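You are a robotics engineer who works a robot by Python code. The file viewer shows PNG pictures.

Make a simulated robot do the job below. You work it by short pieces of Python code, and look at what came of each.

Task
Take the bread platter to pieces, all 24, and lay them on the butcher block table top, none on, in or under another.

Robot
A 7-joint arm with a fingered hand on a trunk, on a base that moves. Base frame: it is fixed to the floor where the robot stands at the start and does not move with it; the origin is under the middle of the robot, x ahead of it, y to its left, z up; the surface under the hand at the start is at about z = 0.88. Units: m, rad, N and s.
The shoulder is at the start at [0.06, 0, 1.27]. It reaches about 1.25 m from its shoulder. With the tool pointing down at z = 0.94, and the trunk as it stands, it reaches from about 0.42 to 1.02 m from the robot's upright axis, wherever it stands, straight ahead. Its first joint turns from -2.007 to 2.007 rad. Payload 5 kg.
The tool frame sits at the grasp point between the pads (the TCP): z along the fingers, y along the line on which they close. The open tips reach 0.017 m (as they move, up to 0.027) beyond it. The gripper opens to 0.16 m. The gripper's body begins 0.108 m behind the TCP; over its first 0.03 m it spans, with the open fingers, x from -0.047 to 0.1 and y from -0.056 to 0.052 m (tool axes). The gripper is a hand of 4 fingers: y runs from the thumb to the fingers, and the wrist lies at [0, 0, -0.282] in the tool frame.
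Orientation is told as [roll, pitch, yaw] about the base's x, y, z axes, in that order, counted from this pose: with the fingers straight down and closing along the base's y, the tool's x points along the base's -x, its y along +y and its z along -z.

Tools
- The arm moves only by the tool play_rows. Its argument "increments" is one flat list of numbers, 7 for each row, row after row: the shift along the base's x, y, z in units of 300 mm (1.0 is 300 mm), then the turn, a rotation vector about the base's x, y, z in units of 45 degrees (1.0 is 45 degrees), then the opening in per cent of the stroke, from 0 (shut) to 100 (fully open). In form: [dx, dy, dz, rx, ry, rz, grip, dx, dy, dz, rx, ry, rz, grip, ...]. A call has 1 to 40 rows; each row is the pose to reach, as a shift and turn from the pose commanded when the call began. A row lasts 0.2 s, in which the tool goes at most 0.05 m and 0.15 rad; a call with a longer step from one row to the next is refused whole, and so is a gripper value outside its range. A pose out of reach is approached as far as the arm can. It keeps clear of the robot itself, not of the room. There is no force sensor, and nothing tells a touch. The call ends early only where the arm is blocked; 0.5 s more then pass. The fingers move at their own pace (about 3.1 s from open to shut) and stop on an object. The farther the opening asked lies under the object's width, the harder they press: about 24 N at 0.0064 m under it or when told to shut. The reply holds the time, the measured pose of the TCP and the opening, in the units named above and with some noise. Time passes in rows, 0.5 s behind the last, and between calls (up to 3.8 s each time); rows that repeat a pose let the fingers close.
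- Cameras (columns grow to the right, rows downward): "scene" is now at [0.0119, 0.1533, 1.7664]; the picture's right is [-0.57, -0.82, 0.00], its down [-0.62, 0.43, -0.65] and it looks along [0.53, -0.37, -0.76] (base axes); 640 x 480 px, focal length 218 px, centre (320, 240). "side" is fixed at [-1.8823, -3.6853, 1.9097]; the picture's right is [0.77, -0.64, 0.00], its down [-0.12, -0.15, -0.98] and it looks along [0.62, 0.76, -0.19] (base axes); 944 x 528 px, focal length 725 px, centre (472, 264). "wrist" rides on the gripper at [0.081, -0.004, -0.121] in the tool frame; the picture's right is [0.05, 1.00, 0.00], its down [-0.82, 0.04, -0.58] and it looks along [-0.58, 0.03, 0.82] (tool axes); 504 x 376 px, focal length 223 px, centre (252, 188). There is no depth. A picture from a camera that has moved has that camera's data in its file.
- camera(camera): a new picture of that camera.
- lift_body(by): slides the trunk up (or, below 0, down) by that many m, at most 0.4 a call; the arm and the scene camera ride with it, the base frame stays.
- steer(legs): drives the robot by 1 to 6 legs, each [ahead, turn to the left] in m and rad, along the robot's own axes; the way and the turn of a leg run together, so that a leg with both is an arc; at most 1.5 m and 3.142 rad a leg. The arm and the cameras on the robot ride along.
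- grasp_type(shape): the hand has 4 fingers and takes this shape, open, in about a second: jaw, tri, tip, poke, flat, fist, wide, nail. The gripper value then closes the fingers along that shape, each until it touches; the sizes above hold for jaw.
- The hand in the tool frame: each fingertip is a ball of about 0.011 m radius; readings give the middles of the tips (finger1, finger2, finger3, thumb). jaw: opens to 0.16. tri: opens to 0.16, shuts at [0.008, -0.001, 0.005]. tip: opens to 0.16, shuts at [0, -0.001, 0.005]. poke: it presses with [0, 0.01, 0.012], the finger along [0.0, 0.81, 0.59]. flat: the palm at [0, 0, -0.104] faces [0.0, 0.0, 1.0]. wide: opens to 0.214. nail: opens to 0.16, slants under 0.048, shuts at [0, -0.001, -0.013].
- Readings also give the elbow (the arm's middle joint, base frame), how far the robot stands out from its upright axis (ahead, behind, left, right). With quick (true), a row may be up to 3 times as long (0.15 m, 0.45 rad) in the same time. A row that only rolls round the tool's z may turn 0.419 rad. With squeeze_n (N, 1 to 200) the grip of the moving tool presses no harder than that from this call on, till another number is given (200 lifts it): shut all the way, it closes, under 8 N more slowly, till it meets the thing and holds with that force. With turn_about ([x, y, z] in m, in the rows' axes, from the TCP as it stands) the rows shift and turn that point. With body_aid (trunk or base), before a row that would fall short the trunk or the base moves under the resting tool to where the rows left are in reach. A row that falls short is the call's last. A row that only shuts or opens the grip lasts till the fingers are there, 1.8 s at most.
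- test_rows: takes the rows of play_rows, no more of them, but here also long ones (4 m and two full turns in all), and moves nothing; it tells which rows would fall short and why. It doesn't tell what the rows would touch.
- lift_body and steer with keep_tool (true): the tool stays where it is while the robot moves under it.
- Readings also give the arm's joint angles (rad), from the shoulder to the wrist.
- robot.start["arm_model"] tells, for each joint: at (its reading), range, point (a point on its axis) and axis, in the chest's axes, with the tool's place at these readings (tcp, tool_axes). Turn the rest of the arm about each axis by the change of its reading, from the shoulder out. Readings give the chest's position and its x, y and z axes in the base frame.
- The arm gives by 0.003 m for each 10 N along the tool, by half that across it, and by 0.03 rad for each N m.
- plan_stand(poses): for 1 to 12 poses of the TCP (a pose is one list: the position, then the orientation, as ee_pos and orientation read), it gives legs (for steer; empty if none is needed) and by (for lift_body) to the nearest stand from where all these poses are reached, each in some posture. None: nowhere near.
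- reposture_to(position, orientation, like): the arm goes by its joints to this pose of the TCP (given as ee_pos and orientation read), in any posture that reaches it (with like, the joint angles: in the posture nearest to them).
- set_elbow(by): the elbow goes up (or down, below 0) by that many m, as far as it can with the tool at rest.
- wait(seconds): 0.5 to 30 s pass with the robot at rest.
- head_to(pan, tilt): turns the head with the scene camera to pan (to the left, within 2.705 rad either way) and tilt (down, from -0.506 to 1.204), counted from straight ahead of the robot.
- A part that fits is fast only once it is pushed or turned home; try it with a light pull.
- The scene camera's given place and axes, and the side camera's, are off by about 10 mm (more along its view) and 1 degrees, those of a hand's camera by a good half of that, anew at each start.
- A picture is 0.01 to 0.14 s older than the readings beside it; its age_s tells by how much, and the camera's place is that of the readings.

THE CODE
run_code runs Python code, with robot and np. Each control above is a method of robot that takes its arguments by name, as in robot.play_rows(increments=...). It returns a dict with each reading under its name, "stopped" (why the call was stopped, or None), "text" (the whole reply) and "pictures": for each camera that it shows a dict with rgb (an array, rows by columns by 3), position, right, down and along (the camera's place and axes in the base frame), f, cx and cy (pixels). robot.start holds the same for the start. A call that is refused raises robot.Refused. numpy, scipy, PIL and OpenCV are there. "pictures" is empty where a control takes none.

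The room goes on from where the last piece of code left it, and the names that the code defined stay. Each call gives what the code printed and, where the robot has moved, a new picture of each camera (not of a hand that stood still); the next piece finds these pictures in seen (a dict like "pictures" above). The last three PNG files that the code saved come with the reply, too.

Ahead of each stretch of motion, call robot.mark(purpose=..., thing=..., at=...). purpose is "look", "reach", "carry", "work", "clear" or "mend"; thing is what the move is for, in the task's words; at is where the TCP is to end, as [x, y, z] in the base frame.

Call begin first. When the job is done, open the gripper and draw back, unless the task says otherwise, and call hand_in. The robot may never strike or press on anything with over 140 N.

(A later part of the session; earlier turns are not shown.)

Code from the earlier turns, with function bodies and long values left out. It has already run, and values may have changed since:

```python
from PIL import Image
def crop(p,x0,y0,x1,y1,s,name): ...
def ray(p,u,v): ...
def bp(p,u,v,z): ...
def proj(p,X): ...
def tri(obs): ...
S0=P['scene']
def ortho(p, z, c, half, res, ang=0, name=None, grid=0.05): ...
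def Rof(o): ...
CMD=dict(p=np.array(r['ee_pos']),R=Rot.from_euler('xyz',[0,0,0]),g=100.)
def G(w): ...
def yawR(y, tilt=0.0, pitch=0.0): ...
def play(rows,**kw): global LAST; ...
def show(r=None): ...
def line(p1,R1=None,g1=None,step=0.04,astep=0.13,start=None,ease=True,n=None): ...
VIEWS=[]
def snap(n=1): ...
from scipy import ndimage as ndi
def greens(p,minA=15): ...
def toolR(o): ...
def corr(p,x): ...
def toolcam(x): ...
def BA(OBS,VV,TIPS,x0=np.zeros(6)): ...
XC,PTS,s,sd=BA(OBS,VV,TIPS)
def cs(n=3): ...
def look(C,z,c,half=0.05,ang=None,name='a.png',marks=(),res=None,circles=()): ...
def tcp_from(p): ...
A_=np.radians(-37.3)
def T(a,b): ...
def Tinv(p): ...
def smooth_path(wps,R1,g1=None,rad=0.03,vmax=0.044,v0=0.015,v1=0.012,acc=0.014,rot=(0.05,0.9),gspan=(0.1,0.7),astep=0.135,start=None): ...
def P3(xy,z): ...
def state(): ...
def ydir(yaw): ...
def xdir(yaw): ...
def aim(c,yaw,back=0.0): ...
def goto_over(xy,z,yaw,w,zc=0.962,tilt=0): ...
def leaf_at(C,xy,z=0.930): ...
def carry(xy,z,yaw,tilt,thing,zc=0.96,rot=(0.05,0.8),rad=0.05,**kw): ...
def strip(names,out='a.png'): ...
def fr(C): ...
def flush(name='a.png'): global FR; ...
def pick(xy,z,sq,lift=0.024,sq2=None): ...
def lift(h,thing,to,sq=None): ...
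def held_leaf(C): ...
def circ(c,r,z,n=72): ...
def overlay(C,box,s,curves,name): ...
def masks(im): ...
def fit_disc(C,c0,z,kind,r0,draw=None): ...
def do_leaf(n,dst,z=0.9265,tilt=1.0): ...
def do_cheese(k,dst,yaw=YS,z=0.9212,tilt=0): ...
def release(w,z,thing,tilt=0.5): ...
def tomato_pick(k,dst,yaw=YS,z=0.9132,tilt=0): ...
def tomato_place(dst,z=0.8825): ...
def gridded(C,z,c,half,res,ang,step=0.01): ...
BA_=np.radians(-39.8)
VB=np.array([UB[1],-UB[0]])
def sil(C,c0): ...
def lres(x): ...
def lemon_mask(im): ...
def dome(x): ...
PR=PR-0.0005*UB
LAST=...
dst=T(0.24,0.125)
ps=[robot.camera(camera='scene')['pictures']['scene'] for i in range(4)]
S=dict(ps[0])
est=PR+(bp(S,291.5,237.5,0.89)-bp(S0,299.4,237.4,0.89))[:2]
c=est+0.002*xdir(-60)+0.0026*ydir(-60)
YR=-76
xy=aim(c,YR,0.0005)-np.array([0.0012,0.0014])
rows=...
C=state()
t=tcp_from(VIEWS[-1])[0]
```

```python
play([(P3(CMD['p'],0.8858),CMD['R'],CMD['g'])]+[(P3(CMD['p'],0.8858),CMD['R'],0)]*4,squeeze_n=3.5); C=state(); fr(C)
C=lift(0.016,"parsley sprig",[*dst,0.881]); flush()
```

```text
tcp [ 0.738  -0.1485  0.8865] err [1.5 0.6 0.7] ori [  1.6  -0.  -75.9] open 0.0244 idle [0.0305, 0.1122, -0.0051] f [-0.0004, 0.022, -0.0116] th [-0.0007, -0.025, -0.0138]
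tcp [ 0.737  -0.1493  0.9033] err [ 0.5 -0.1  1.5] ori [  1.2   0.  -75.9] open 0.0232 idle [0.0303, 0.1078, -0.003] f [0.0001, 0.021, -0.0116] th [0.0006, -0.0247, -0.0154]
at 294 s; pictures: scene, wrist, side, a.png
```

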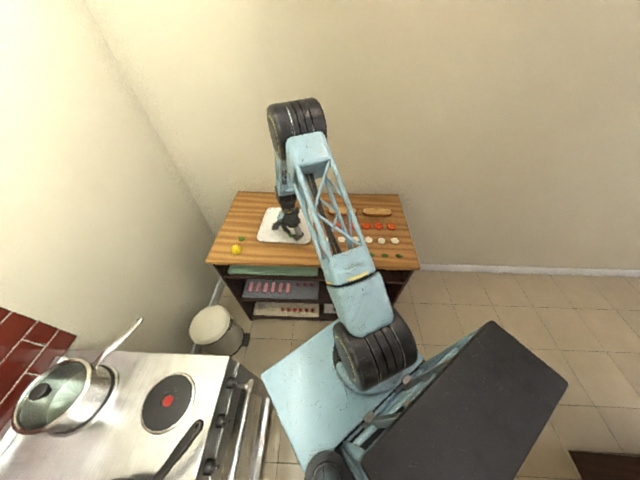

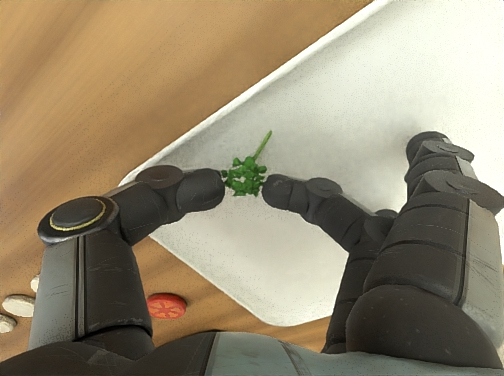

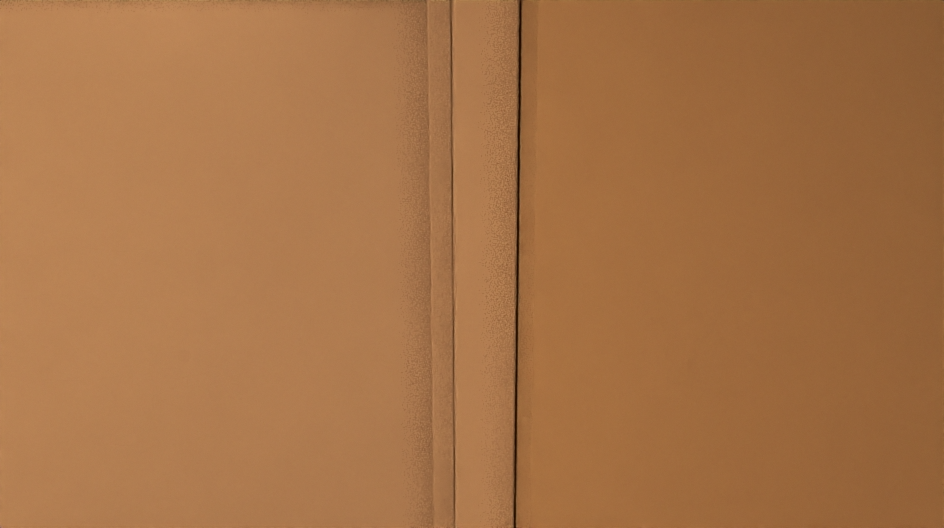

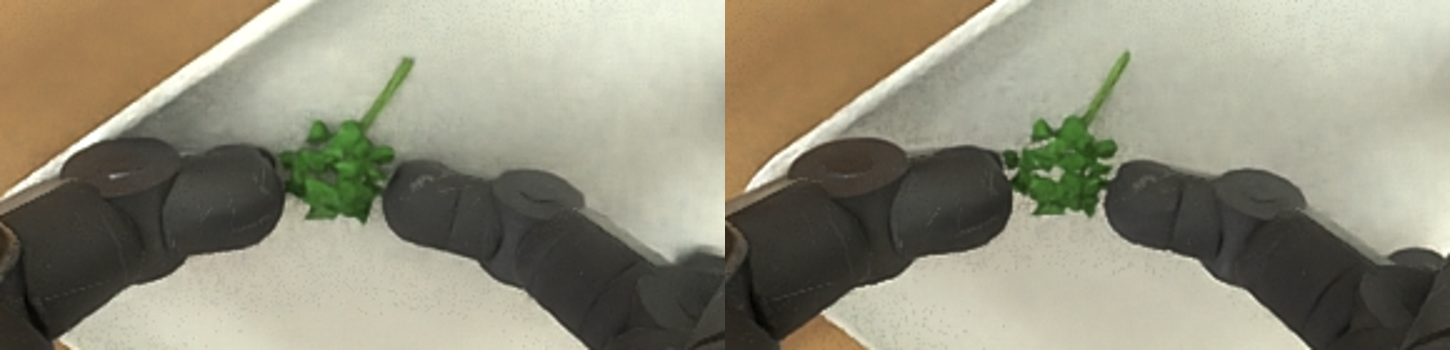

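```python
rows=smooth_path([P3(CMD['p'],0.913),P3(dst,0.913),P3(dst,0.8812)],yawR(-37.3,4.5),rad=0.018,vmax=0.03,v0=0.005,v1=0.003,acc=0.006,rot=(0.05,0.8)); print(len(rows))
play(rows); C=state(); fr(C)
if LAST['opening']>0.015:
    release(0.038,0.8803,"parsley sprig",tilt=1.5); C=state(); fr(C)
flush()
```

```text
15
tcp [0.9626 0.0248 0.883 ] err [1.4 0.7 1.8] ori [  4.5  -0.2 -37.1] open 0.0236 idle [0.0303, 0.1078, -0.003] f [0.0001, 0.021, -0.0116] th [0.0002, -0.024, -0.0148]
tcp [0.9628 0.0251 0.8805] err [1.6 1.  0.2] ori [  1.7  -0.1 -37.2] open 0.0375 idle [0.0297, 0.1233, -0.0138] f [0.0, 0.0291, -0.0116] th [0.0, -0.0322, -0.0135]
at 299 s; pictures: scene, wrist, side, a.png
```

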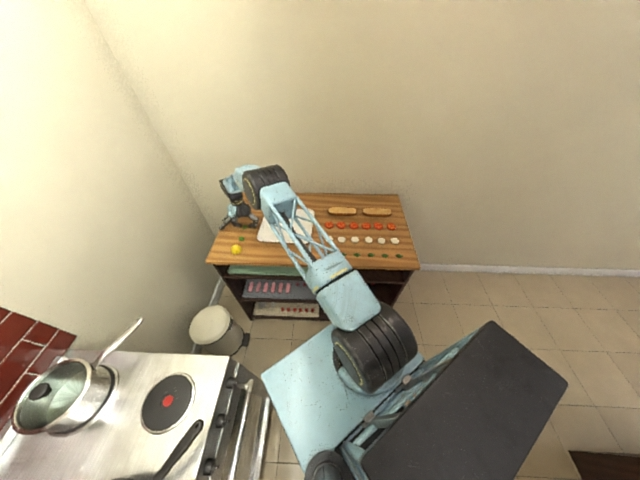

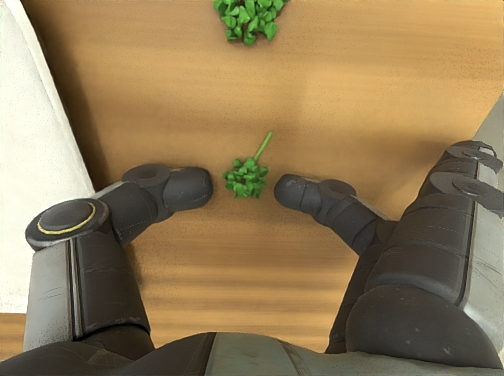

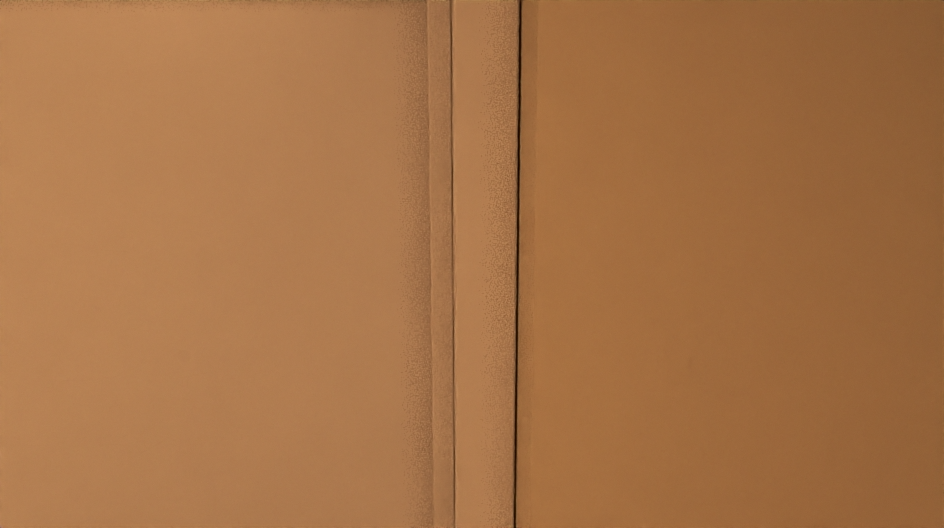

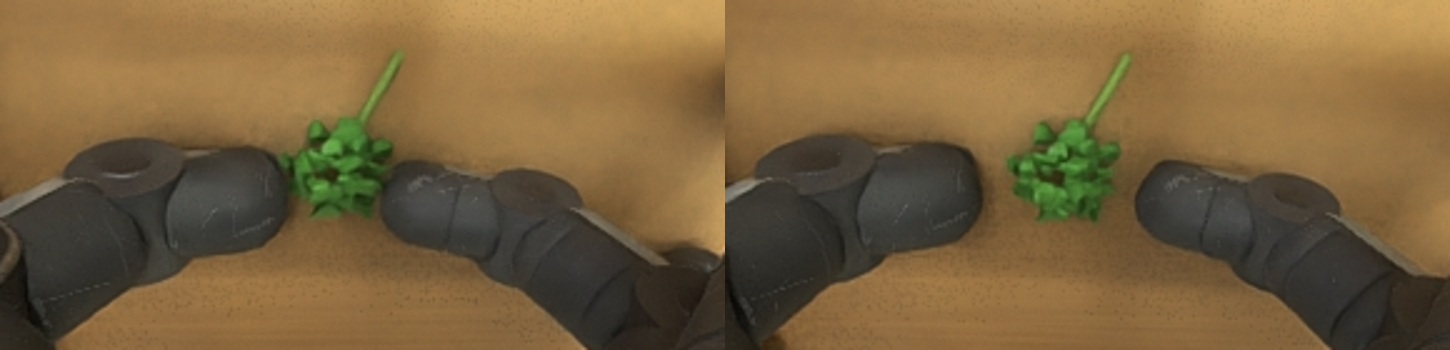

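```python
RM=np.array([0.9155,-0.2435]); ims=[]
for i in (54,56,84,86,69,119,120,121,122,124,125,126,len(VIEWS)-8):
    Cc=corr(VIEWS[i],XC); im=ortho(Cc,0.8855,RM,0.03,0.0002,BA_); f=im.astype(float)
    red=(f[...,0]-f[...,1])/(f[...,0]+1); m=(f[...,1]<0.5*(np.median(f[90:110,20:50,1])+f[...,1][red>0.45].mean() if (red>0.45).any() else 0))&(red>0.2)
    m=ndi.binary_opening(m,iterations=2); lab,n=ndi.label(m)
    k=lab[130,150] or lab[145,150]
    d=RM-Cc['position'][:2]; inc=np.degrees(np.arctan2(d@VB,Cc['position'][2]-0.8855))
    if k:
        ys,xs=np.nonzero(lab==k); print(i,'incidence along V %.0f'%inc,'area %.0f mm2'%(len(xs)*0.04),'V from %.1f to %.1f'%(30-ys.max()*.2,30-ys.min()*.2),'width %.1f'%((xs.max()-xs.min())*.2))
    ims.append(im)
Image.fromarray(np.vstack([np.hstack(ims[0:4]),np.hstack(ims[4:8]),np.hstack(ims[8:12])])).save('a.png')
```

```text
54 incidence along V 29 area 1321 mm2 V from -29.8 to 10.8 width 59.8
56 incidence along V 28 area 1306 mm2 V from -29.8 to 10.8 width 59.8
84 incidence along V 30 area 602 mm2 V from -15.2 to 10.0 width 59.8
86 incidence along V 29 area 608 mm2 V from -15.2 to 10.8 width 59.8
69 incidence along V 30 area 1476 mm2 V from -29.8 to 10.0 width 59.8
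119 incidence along V 56 area 451 mm2 V from -12.4 to 10.2 width 29.8
120 incidence along V 62 area 458 mm2 V from -11.0 to 12.0 width 29.6
121 incidence along V 58 area 460 mm2 V from -11.0 to 11.2 width 30.6
122 incidence along V 62 area 452 mm2 V from -11.8 to 11.0 width 29.8
125 incidence along V 62 area 455 mm2 V from -12.8 to 9.6 width 30.0
at 299 s; pictures: a.png
```

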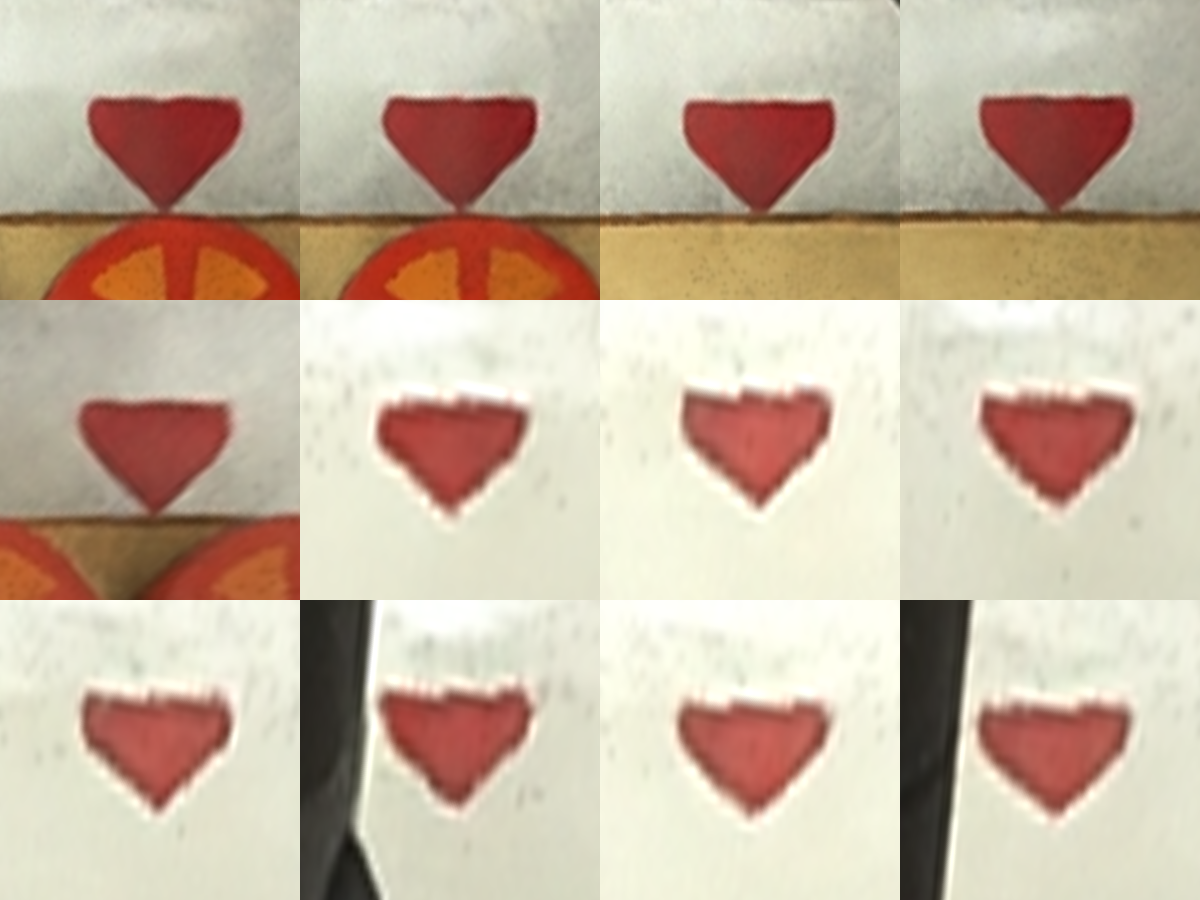

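```python
end=P3(T(0.07,0.52),1.21)
robot.mark(purpose="clear",thing="bread platter",at=[float(x) for x in end])
rows=smooth_path([P3(CMD['p'],0.97),end],yawR(-37.3),100,rad=0.05,gspan=(0.08,0.8),v0=0.012,v1=0.015); print(len(rows))
play(rows,squeeze_n=200); C=state(); print(LAST['text'])
C=cs(4); crop(C,0,0,504,376,2,'a.png')
ortho(C,0.883,T(0.28,0.525),(0.56,0.32),0.0008,A_,'b.png')
ps=[robot.camera(camera='scene')['pictures']['scene'] for i in range(4)]
S=dict(ps[0]); S['rgb']=np.mean([q['rgb'] for q in ps],0).astype(np.uint8)
crop(S,195,170,435,290,5,'c.png')
```

```text
15
tcp [ 0.5895 -0.1863  1.2101] err [3.  0.7 0.1] ori [  0.4  -0.1 -37.2] open 0.1337 idle [0.0292, 0.1233, -0.0133] f [-0.0001, 0.081, 0.0073] th [0.0001, -0.0814, 0.0038]
time: 302.5
ee_pos: [0.5893, -0.1867, 1.2095]
orientation: [0.007, -0.004, -0.649]
opening: 0.1337
shape: nail
fingertips: [[0.0292, 0.1233, -0.0133], [-0.0001, 0.081, 0.0073], [-0.0295, 0.125, -0.0148], [0.0001, -0.0814, 0.0038]]
joint angles: [0.454, 0.262, 0.129, 1.974, -0.035, 0.902, -1.23]
elbow: [0.2159, -0.0696, 1.7416]
joints allow a turn about the tool's z of: [5.236, -1.92]
trunk travel left (down, up): [-0.625, 0.365]
robot x, y, heading: [0.0021, 0.0004, 0.002]
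stands out: [0.706, 0.31, 0.35, 0.35]
chest position: [-0.0, 0.0007, 1.269]
chest axes: [[1.0, 0.0001, -0.0003], [-0.0001, 1.0, 0.0], [0.0003, 0.0, 1.0]]
head pan, tilt: [-0.607, 0.86]
at 303 s; pictures: scene, wrist, side, a.png, b.png, c.png
```

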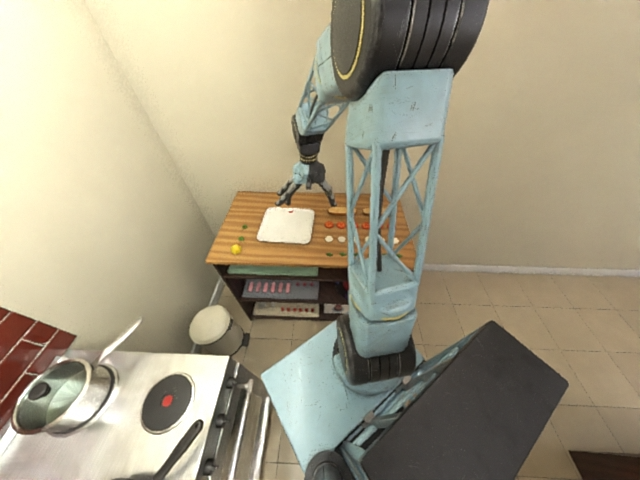

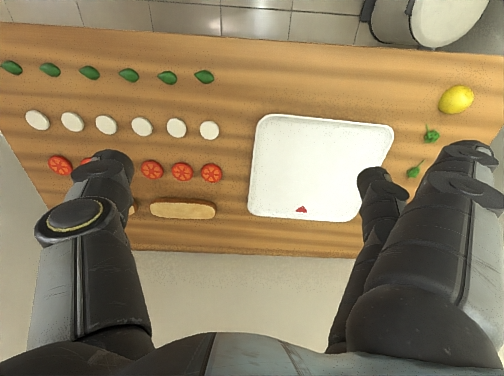

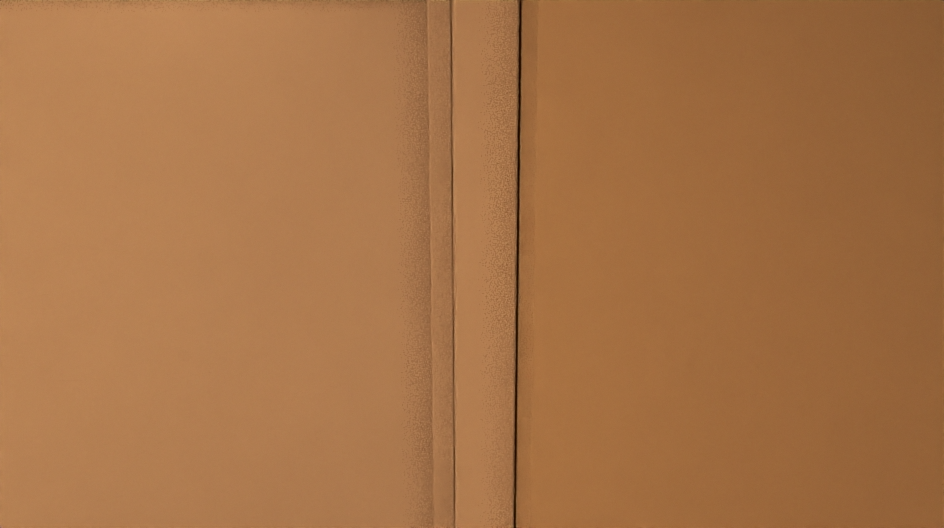

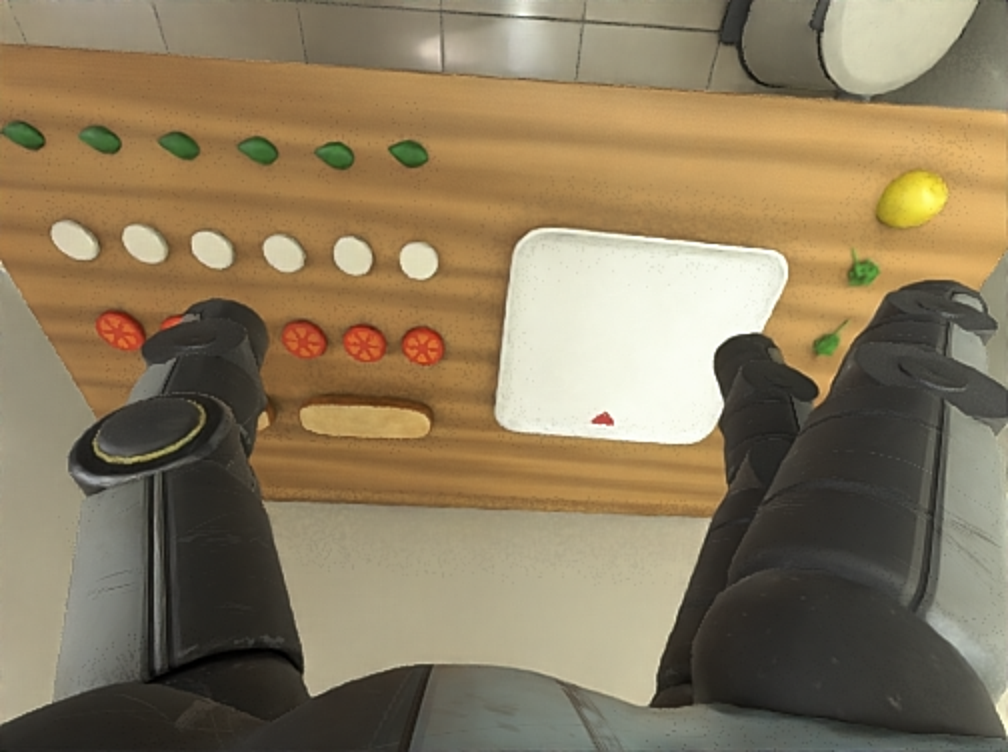

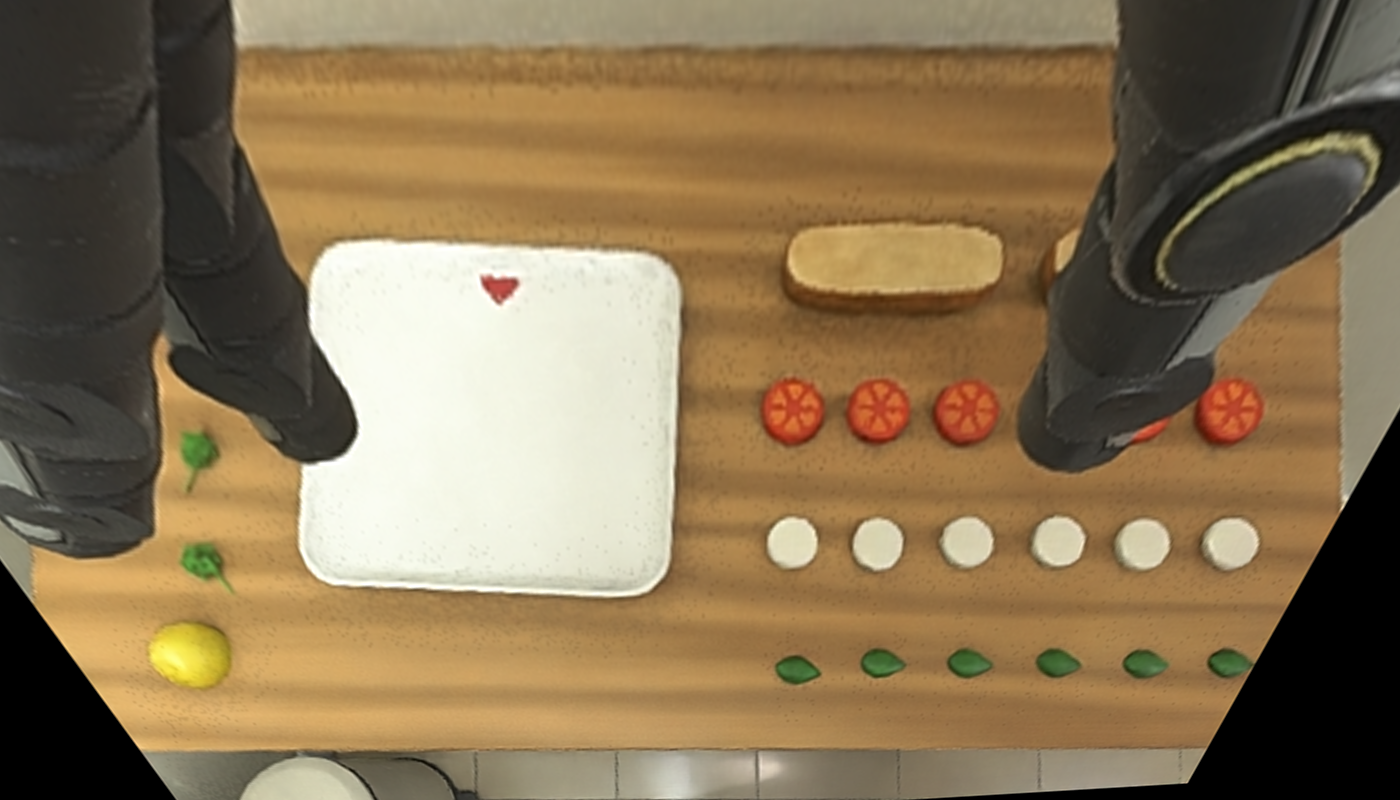

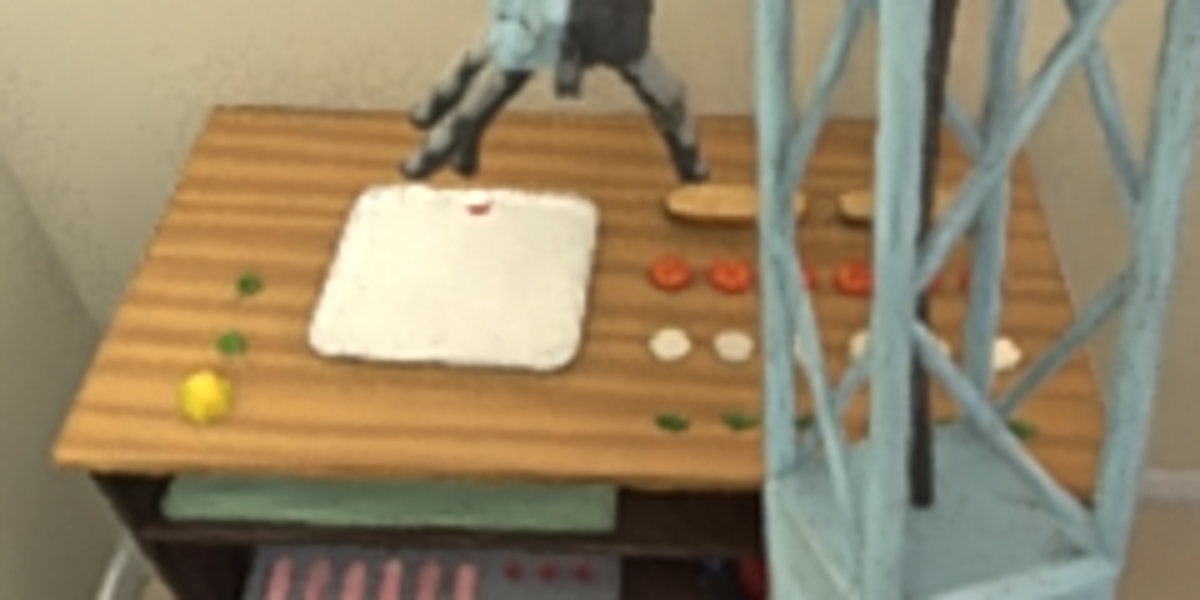

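Request:
hand_in()

```text
Handed in.
```

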